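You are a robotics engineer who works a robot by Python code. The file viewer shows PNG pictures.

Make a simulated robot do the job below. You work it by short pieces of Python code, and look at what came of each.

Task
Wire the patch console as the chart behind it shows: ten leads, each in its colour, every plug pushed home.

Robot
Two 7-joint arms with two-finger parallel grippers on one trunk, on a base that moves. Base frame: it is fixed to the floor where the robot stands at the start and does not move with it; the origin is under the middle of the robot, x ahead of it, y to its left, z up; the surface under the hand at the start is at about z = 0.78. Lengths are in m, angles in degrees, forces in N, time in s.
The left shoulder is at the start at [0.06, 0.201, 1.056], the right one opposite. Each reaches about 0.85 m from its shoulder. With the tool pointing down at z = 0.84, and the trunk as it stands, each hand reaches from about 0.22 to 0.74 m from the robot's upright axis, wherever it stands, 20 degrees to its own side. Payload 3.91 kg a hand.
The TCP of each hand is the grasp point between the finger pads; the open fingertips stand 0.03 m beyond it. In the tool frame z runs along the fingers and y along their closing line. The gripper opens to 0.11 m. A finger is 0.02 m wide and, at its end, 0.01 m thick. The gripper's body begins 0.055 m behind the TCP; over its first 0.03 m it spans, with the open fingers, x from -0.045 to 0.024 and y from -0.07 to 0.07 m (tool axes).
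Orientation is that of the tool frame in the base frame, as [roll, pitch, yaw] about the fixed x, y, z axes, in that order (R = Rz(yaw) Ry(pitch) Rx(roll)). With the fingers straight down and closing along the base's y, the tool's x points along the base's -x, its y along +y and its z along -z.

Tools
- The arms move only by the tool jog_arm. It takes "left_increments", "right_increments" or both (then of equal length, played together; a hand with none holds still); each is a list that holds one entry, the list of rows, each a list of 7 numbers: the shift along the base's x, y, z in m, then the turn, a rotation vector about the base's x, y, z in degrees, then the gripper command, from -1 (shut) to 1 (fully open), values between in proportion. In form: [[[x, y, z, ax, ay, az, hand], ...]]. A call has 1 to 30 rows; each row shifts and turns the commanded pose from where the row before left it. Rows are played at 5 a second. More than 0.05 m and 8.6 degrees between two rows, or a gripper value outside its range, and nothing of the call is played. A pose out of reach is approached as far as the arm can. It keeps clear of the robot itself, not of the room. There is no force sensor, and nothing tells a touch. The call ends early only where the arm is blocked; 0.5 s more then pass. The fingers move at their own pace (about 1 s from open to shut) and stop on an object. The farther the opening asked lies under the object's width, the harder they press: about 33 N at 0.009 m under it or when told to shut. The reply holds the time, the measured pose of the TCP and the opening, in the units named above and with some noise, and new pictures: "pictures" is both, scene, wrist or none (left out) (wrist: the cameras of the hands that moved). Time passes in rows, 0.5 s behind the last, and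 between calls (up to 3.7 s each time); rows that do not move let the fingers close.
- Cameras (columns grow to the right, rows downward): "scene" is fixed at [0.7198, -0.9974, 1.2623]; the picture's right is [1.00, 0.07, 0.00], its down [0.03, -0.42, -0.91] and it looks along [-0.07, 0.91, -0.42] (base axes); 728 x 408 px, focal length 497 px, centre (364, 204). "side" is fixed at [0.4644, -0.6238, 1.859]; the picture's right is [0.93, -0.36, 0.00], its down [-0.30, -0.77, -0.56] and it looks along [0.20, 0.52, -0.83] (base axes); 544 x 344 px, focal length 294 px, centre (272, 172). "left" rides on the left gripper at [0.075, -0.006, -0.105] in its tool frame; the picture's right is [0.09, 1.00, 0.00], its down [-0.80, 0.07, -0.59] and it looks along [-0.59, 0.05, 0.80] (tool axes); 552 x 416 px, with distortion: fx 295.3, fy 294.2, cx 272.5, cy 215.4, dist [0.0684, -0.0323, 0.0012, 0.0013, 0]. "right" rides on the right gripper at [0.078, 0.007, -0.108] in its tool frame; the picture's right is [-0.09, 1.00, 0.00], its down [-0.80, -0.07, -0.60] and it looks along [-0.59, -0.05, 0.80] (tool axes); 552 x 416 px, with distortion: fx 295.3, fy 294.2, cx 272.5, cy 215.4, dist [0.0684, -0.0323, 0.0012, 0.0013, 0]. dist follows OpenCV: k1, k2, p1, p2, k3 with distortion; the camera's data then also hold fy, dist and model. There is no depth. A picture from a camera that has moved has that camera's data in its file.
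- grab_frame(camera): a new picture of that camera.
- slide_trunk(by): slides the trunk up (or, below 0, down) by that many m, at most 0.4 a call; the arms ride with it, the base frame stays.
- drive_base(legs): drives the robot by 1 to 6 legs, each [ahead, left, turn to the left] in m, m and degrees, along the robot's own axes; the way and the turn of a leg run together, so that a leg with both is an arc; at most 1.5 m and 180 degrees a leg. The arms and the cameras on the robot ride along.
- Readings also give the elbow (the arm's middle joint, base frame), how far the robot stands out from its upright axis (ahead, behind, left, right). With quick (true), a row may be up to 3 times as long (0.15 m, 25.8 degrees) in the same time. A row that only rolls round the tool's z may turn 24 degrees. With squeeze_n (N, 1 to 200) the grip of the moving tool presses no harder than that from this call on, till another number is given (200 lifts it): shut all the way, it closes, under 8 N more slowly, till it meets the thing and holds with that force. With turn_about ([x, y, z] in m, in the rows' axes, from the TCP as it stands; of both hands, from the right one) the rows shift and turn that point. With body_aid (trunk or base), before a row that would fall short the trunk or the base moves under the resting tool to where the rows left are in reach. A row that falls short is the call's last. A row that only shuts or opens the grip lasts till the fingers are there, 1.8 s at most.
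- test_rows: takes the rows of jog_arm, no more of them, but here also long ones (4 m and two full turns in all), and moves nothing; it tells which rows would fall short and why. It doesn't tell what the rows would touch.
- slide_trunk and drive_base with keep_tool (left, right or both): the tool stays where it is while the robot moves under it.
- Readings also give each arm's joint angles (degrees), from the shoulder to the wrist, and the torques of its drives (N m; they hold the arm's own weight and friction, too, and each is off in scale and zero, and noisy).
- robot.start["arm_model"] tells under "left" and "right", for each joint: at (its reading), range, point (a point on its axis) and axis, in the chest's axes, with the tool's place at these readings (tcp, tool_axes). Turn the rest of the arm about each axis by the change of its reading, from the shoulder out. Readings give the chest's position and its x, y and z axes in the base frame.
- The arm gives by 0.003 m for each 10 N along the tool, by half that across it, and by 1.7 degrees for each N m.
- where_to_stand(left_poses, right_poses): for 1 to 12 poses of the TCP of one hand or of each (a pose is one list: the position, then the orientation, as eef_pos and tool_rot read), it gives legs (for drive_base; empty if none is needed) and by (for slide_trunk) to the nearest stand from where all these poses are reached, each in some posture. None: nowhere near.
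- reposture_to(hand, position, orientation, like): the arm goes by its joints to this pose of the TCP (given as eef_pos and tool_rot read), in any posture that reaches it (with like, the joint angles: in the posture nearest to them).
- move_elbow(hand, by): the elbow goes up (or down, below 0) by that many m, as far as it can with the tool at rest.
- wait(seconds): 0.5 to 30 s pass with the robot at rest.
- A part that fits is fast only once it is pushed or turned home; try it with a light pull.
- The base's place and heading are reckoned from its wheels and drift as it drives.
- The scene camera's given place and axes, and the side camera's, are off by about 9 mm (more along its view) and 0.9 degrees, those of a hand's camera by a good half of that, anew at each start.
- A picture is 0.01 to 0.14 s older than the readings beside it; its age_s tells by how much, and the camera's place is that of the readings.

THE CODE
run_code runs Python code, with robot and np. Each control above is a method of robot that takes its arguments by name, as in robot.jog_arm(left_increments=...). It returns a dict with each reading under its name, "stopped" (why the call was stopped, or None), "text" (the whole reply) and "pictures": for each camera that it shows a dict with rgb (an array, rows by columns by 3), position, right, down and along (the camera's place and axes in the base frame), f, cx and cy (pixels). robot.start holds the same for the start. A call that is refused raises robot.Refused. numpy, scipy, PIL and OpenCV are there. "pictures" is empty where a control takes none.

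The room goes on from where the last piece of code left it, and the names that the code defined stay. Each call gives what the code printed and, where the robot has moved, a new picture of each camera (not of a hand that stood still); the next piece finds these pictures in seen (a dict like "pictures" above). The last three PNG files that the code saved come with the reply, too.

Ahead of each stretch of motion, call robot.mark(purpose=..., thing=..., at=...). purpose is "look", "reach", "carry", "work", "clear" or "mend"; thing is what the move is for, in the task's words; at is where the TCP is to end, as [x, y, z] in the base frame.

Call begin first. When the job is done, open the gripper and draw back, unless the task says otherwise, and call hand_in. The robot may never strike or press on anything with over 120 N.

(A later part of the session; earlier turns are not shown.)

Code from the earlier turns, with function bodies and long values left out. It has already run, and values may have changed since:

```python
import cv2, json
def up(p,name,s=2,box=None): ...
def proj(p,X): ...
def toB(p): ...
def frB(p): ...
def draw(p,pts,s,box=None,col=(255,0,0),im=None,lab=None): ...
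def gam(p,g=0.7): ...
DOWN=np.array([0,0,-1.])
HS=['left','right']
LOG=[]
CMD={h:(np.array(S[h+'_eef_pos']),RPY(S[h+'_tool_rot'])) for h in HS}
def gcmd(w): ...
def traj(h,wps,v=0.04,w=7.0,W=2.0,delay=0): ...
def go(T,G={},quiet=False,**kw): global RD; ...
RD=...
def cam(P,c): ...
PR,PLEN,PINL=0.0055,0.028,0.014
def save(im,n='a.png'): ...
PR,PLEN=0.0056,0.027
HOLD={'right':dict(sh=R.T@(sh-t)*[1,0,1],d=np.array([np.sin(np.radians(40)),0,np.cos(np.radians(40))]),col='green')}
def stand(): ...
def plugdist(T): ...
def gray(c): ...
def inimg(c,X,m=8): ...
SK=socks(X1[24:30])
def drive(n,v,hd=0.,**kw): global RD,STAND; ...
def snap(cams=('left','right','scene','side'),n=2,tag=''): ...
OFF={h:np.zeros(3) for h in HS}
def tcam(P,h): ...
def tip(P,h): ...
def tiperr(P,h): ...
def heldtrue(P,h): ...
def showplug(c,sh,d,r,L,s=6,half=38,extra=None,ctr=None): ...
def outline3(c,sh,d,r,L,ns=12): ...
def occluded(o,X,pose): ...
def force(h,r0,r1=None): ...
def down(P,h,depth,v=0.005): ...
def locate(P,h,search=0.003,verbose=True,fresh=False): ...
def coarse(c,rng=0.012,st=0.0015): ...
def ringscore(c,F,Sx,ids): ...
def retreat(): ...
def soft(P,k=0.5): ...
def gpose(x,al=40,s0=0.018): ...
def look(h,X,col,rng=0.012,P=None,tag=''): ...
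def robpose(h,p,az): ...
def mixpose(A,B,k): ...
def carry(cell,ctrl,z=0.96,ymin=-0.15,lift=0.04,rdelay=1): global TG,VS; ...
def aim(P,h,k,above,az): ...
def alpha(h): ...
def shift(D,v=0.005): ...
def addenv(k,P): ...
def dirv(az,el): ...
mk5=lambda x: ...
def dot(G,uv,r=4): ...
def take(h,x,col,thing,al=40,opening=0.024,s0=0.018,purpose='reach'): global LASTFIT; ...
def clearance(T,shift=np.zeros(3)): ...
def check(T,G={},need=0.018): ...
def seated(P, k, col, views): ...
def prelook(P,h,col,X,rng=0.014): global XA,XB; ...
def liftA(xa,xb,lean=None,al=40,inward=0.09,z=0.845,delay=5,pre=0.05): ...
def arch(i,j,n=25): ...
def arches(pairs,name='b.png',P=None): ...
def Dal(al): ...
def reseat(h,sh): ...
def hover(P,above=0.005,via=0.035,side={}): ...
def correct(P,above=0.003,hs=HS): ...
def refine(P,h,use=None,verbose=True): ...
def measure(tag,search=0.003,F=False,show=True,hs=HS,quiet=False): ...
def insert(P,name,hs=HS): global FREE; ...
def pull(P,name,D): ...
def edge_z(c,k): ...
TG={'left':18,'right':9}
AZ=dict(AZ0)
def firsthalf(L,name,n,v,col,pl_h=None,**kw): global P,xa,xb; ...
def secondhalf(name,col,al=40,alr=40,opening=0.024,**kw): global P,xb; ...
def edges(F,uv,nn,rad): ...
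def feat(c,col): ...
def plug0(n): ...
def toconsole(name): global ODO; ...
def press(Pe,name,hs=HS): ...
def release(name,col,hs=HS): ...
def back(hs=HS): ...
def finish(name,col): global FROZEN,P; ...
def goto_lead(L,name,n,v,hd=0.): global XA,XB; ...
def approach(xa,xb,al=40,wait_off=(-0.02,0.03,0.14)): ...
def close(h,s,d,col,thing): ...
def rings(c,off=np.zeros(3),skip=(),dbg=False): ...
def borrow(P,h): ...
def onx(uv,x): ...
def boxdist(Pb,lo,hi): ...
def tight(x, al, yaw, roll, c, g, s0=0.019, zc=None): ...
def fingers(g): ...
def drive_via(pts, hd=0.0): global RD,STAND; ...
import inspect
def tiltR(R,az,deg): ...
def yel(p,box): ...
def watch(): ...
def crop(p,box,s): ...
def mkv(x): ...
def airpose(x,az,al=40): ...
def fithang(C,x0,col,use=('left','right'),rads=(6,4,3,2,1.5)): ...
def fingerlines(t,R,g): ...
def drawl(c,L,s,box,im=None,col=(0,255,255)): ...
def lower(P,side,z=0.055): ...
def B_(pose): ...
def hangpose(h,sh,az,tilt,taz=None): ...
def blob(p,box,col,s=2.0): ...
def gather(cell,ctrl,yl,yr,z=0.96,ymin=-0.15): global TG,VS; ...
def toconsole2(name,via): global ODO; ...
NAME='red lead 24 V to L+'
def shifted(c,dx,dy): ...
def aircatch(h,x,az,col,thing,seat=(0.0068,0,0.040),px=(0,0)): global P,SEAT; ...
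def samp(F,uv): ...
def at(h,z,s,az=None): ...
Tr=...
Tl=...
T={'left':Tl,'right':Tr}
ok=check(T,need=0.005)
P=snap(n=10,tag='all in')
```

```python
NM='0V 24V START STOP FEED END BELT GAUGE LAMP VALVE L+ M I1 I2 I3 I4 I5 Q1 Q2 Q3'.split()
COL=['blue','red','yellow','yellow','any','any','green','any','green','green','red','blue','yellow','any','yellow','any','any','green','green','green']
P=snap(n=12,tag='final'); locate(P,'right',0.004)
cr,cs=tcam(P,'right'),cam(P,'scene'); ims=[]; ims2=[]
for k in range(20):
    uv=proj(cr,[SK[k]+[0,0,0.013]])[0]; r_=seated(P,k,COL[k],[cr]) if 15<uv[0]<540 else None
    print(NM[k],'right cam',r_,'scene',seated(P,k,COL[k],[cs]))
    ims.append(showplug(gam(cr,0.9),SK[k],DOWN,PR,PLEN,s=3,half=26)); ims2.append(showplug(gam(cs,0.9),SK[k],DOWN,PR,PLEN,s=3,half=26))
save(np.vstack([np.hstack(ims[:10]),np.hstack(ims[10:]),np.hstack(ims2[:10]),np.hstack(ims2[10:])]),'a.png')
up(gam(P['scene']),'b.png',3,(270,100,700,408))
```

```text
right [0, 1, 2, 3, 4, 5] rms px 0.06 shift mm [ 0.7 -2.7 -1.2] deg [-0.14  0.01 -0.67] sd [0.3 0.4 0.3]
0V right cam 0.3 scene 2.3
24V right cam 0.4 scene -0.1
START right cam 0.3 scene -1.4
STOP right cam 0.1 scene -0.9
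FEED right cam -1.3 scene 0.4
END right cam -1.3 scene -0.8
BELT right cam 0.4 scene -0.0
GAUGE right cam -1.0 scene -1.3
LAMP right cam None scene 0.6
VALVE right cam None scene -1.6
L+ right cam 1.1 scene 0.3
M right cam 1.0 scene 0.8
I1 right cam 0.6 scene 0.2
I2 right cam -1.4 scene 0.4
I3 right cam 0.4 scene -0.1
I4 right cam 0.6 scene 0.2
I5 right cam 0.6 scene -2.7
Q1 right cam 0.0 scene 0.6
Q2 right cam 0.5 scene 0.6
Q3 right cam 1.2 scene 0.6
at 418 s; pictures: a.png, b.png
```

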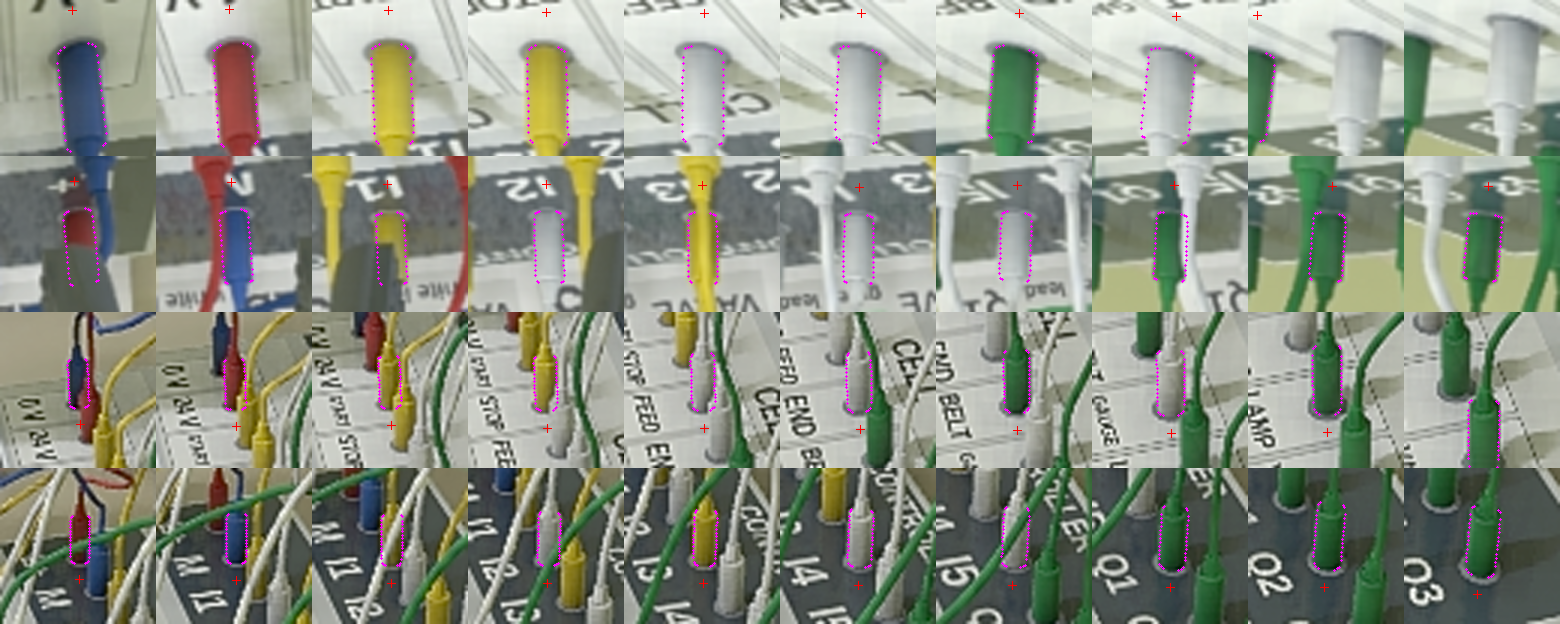

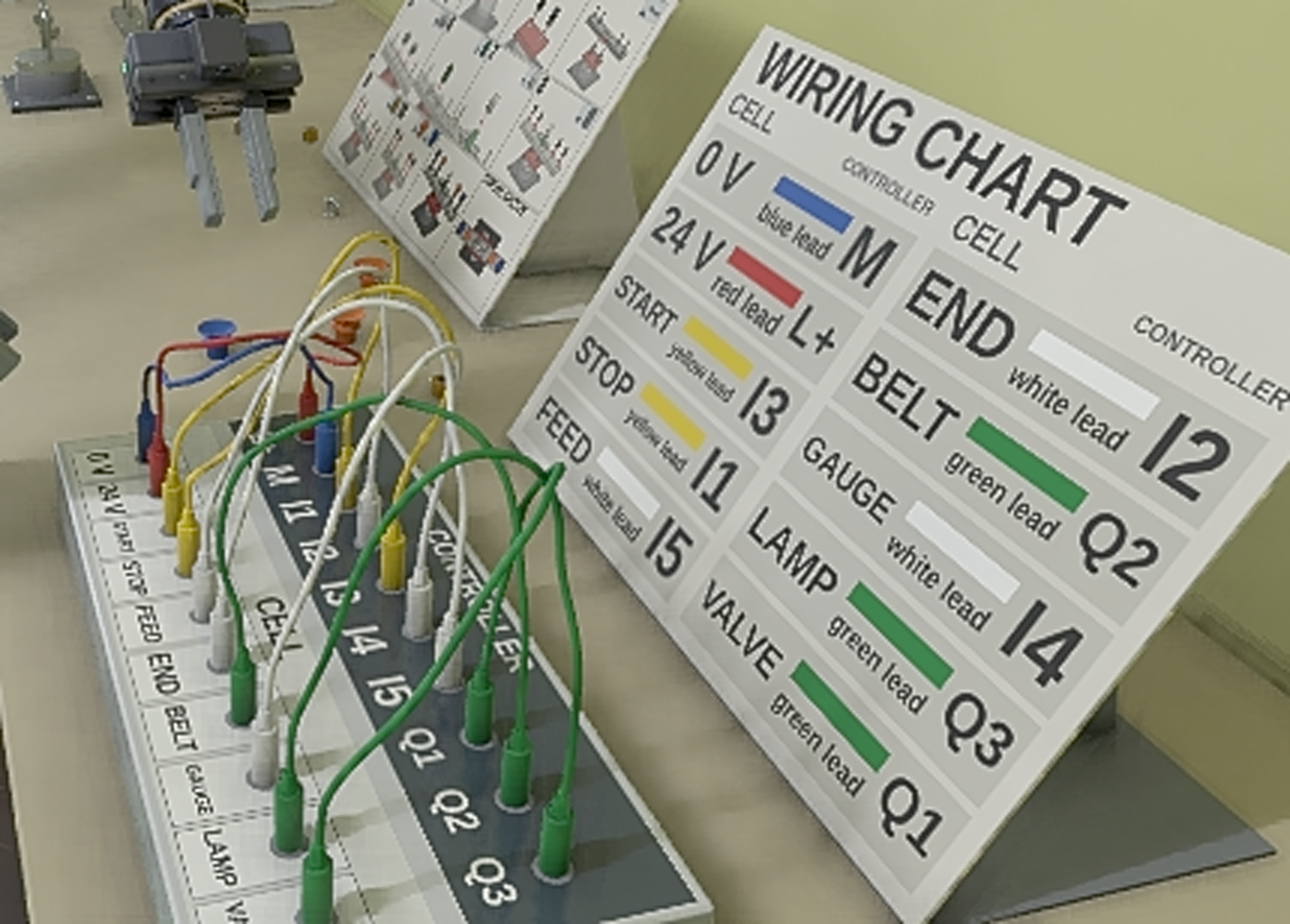

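```python
ops=[p for p in LOG if p['tag'].startswith('opened') and 'true_left' in p]; print([p['tag'] for p in ops])
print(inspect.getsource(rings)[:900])
def own(p,h,k):
    c=tcam(p,h); u=c['position']-SK[k]; u[2]=0; u/=np.linalg.norm(u)
    a=proj(c,[SK[k]+u*0.0085,SK[k]+u*PR,SK[k]+u*PR+[0,0,PLEN]]); return c,a
ims=[]
for p in ops:
    t,R=p['true_left']; sh=t+R@[0.006,0,0.04]; k=int(np.argmin(np.linalg.norm(SK-sh,axis=1)))
    c,a=own(p,'left',k); m=a[1].round().astype(int); box=(m[0]-14,m[1]-12,m[0]+14,m[1]+64)
    im=draw(gam(c,0.6),a,7,box); cv2.putText(im,NM[k],(3,20),0,0.7,(255,255,0),2); ims.append(im)
save(ims[-8:],'a.png')
```

```text
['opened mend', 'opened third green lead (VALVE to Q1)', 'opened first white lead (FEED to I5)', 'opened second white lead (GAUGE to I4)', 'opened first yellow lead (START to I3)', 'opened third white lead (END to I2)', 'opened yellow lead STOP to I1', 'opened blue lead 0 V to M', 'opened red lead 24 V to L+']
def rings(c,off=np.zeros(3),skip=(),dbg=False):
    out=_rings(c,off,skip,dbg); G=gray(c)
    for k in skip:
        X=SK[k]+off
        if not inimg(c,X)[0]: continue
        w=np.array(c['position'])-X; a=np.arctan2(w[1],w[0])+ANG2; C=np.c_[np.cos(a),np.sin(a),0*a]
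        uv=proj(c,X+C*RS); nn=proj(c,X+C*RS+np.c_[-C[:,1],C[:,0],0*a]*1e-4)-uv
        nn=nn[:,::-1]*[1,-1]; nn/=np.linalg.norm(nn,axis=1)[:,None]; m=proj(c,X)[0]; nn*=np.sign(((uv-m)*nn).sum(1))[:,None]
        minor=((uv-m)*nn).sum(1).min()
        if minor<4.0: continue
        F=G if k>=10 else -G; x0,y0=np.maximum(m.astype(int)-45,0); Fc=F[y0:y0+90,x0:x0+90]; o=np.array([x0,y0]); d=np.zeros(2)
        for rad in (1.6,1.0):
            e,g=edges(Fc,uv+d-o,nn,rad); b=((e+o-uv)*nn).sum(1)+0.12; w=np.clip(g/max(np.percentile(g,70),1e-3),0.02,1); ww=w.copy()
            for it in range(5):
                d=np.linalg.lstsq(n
at 418 s; pictures: a.png
```

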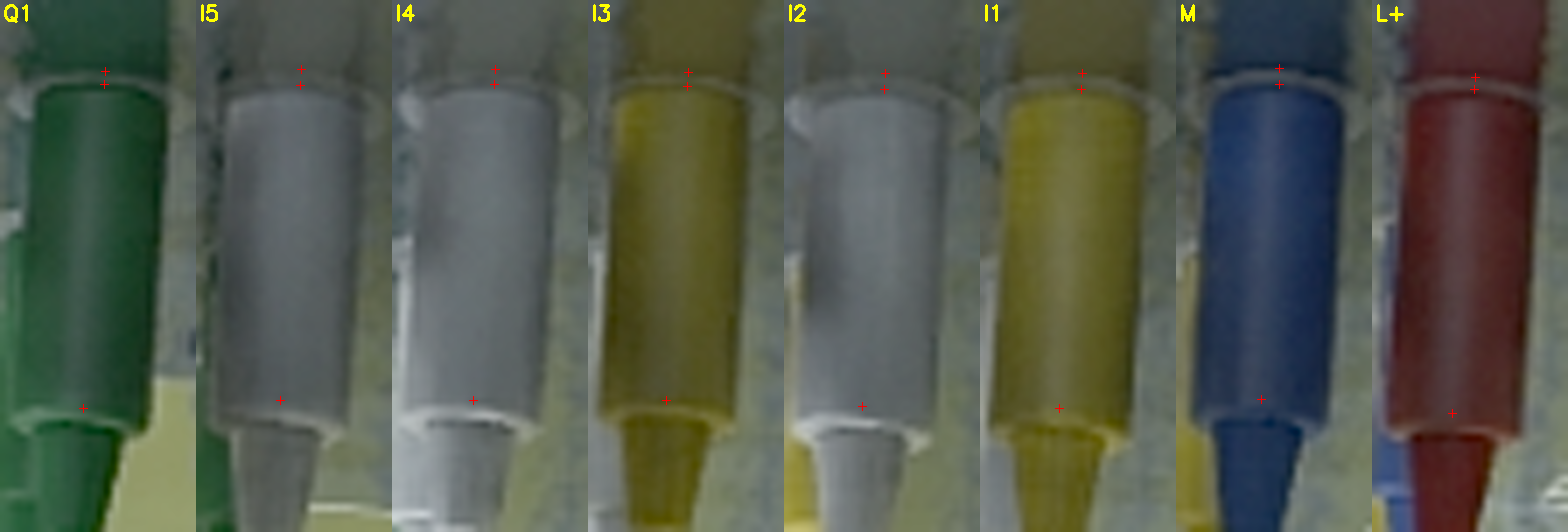

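```python
S0=LOG[0]; print(S0['tag'],[k for k in S0 if k in('scene','side')])
Pm=[p for p in LOG if p['tag']=='blue loop'][0]
a=np.hstack([crop(S0['side'],(60,30,400,344),2),crop(P['side'],(60,30,400,344),2)])
save(a,'a.png')
save([crop(S0['side'],(90,50,260,170),4),crop(P['side'],(90,50,260,170),4)],'b.png')
print(RD['left_finger_gap'],RD['right_finger_gap']); print(clearance({h:[CMD[h]] for h in HS}))
```

```text
start ['scene', 'side']
0.0264 0.026
{'hands': (0.197, 0)}
0.197
at 418 s; pictures: a.png, b.png
```

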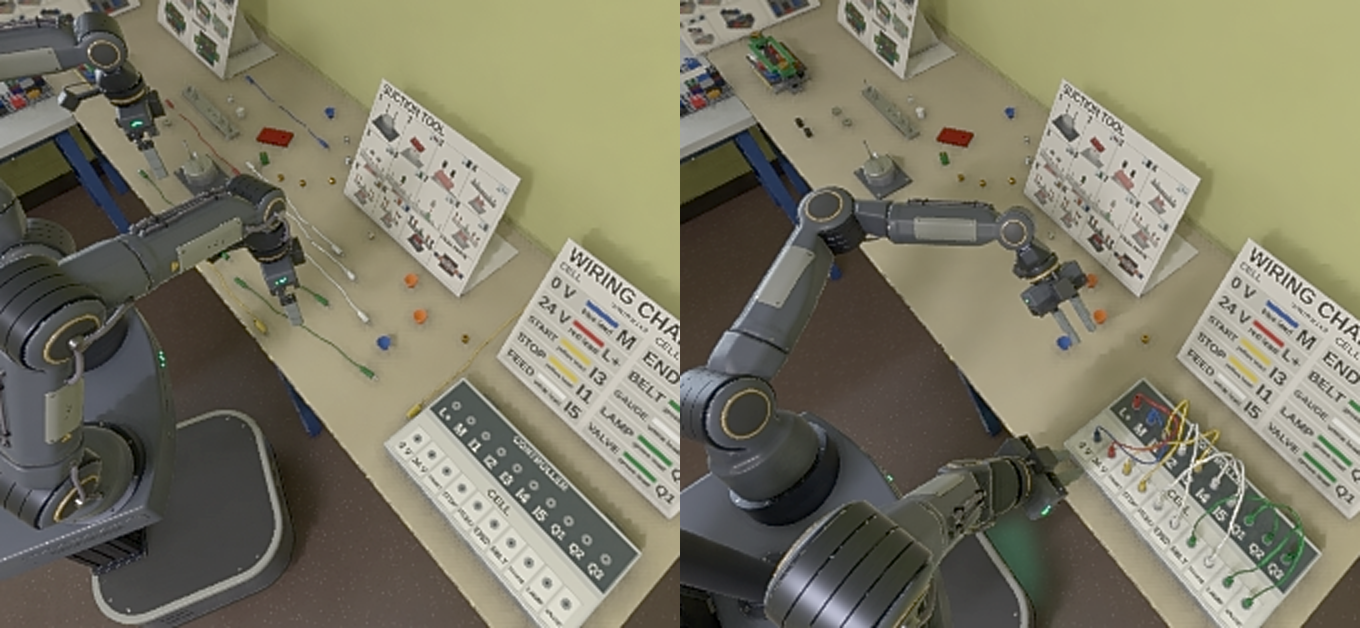

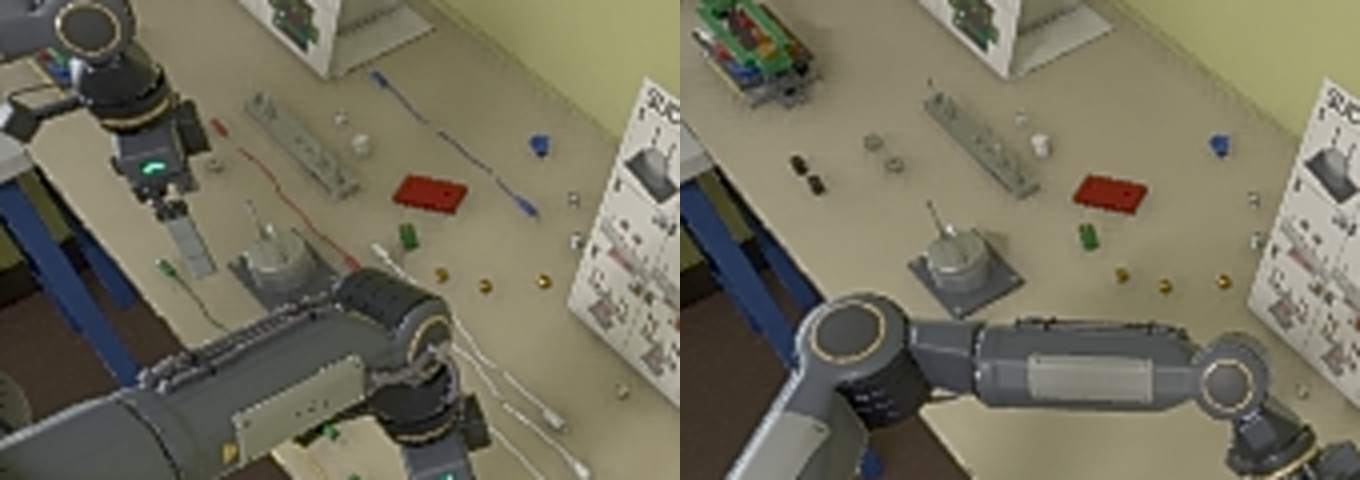

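```python
T={'right':traj('right',[(CMD['right'][0]+frB([-0.015,0.02,0.08]),CMD['right'][1])],v=0.02),'left':traj('left',[(CMD['left'][0]+frB([-0.01,0.04,0.06]),CMD['left'][1])],v=0.02)}
G={h:[gcmd(w) for w in (0.03,0.045,0.065,0.085,0.1,0.11)] for h in HS}
assert check(T,G,need=0.03)
robot.mark(purpose='clear',thing='hands clear of the wired console',at=list(map(float,T['right'][-1][0])))
go(T,G)
P=snap(('scene',),n=6,tag='end'); up(gam(P['scene']),'b.png',3,(170,60,530,408))
```

```text
{'hands': (0.197, 0)}
7 rows: every row is in reach
t 419.2 7 rows
left err mm [1.3 1.4 0.7] deg [-0.1 -0.  -0. ] gap 0.1097 q [ 33.  66.  72.  75. -40.  65. -58.]
right err mm [ 0.8  1.9 -2.7] deg [-0.2  0.   0. ] gap 0.1099 q [-42.   6. -13. 138.  97. -35. -83.]
at 419 s; pictures: scene, right, left, side, b.png
```

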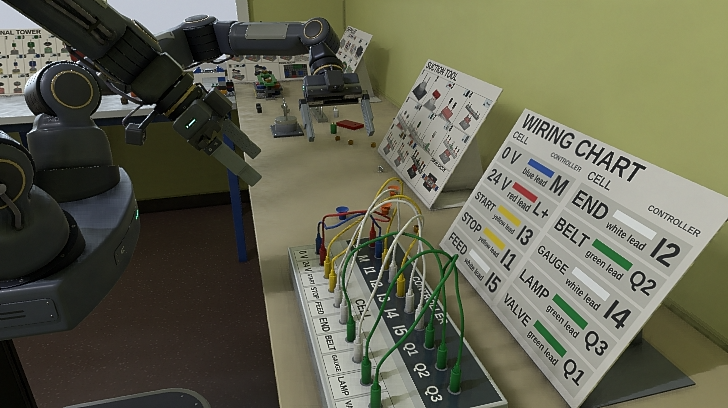

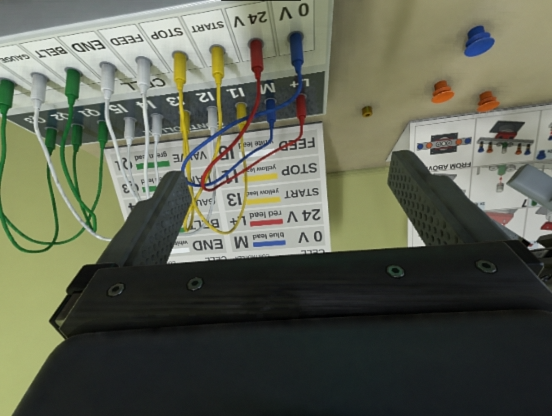

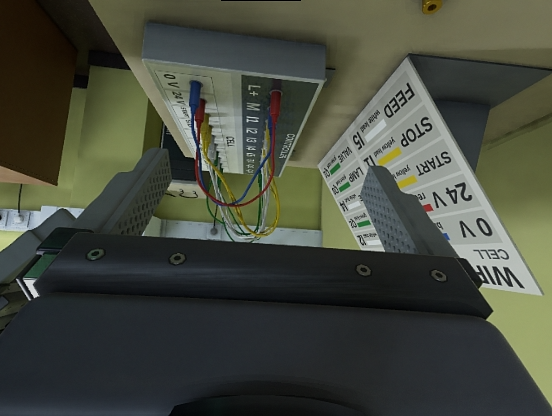

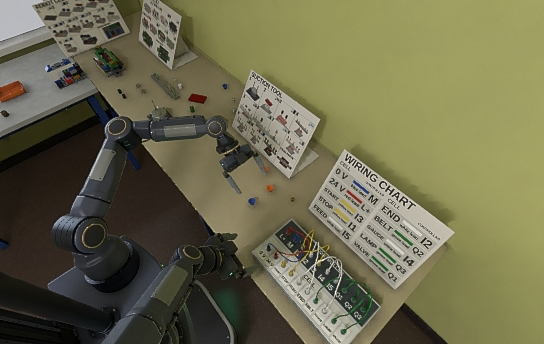

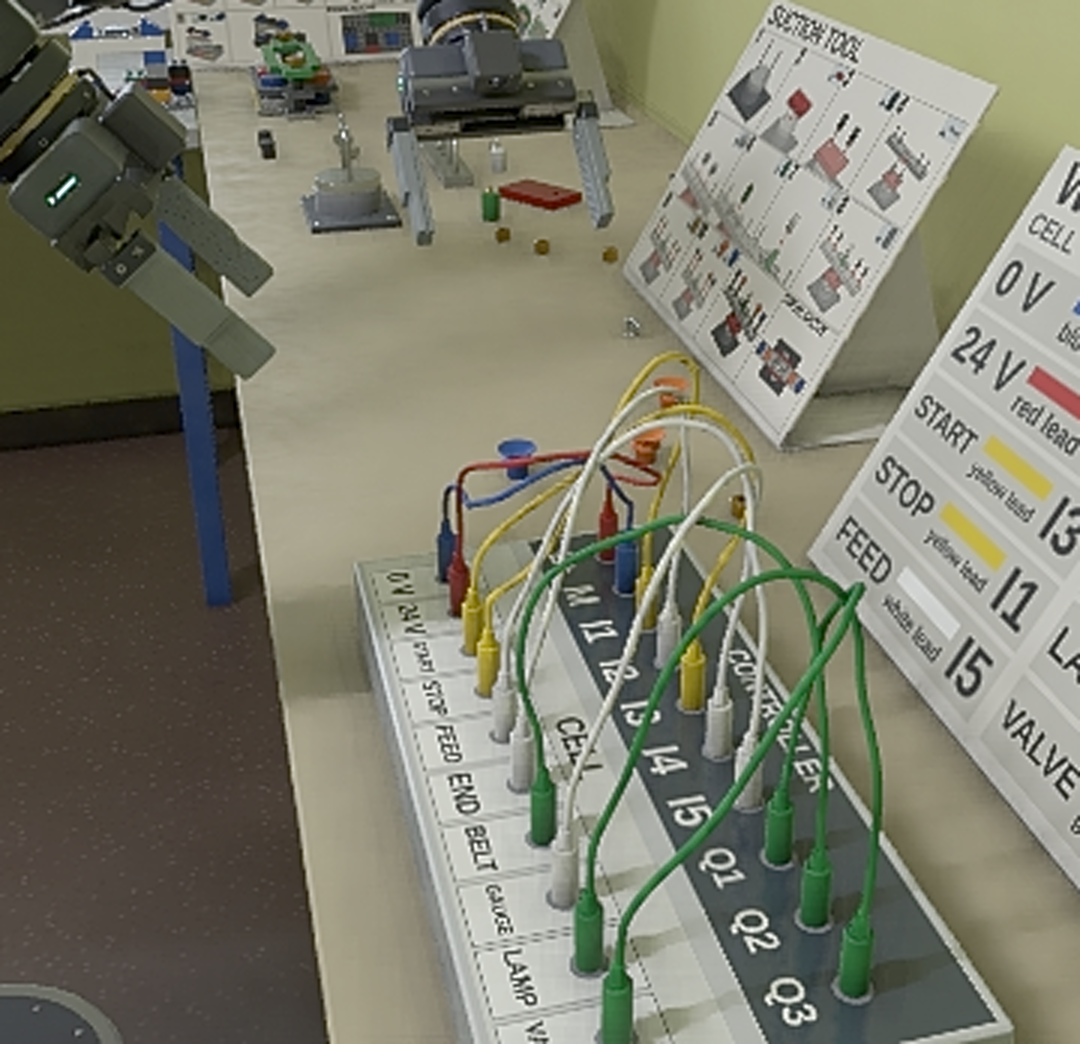

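Request:
hand_in()

```text
Handed in.
```

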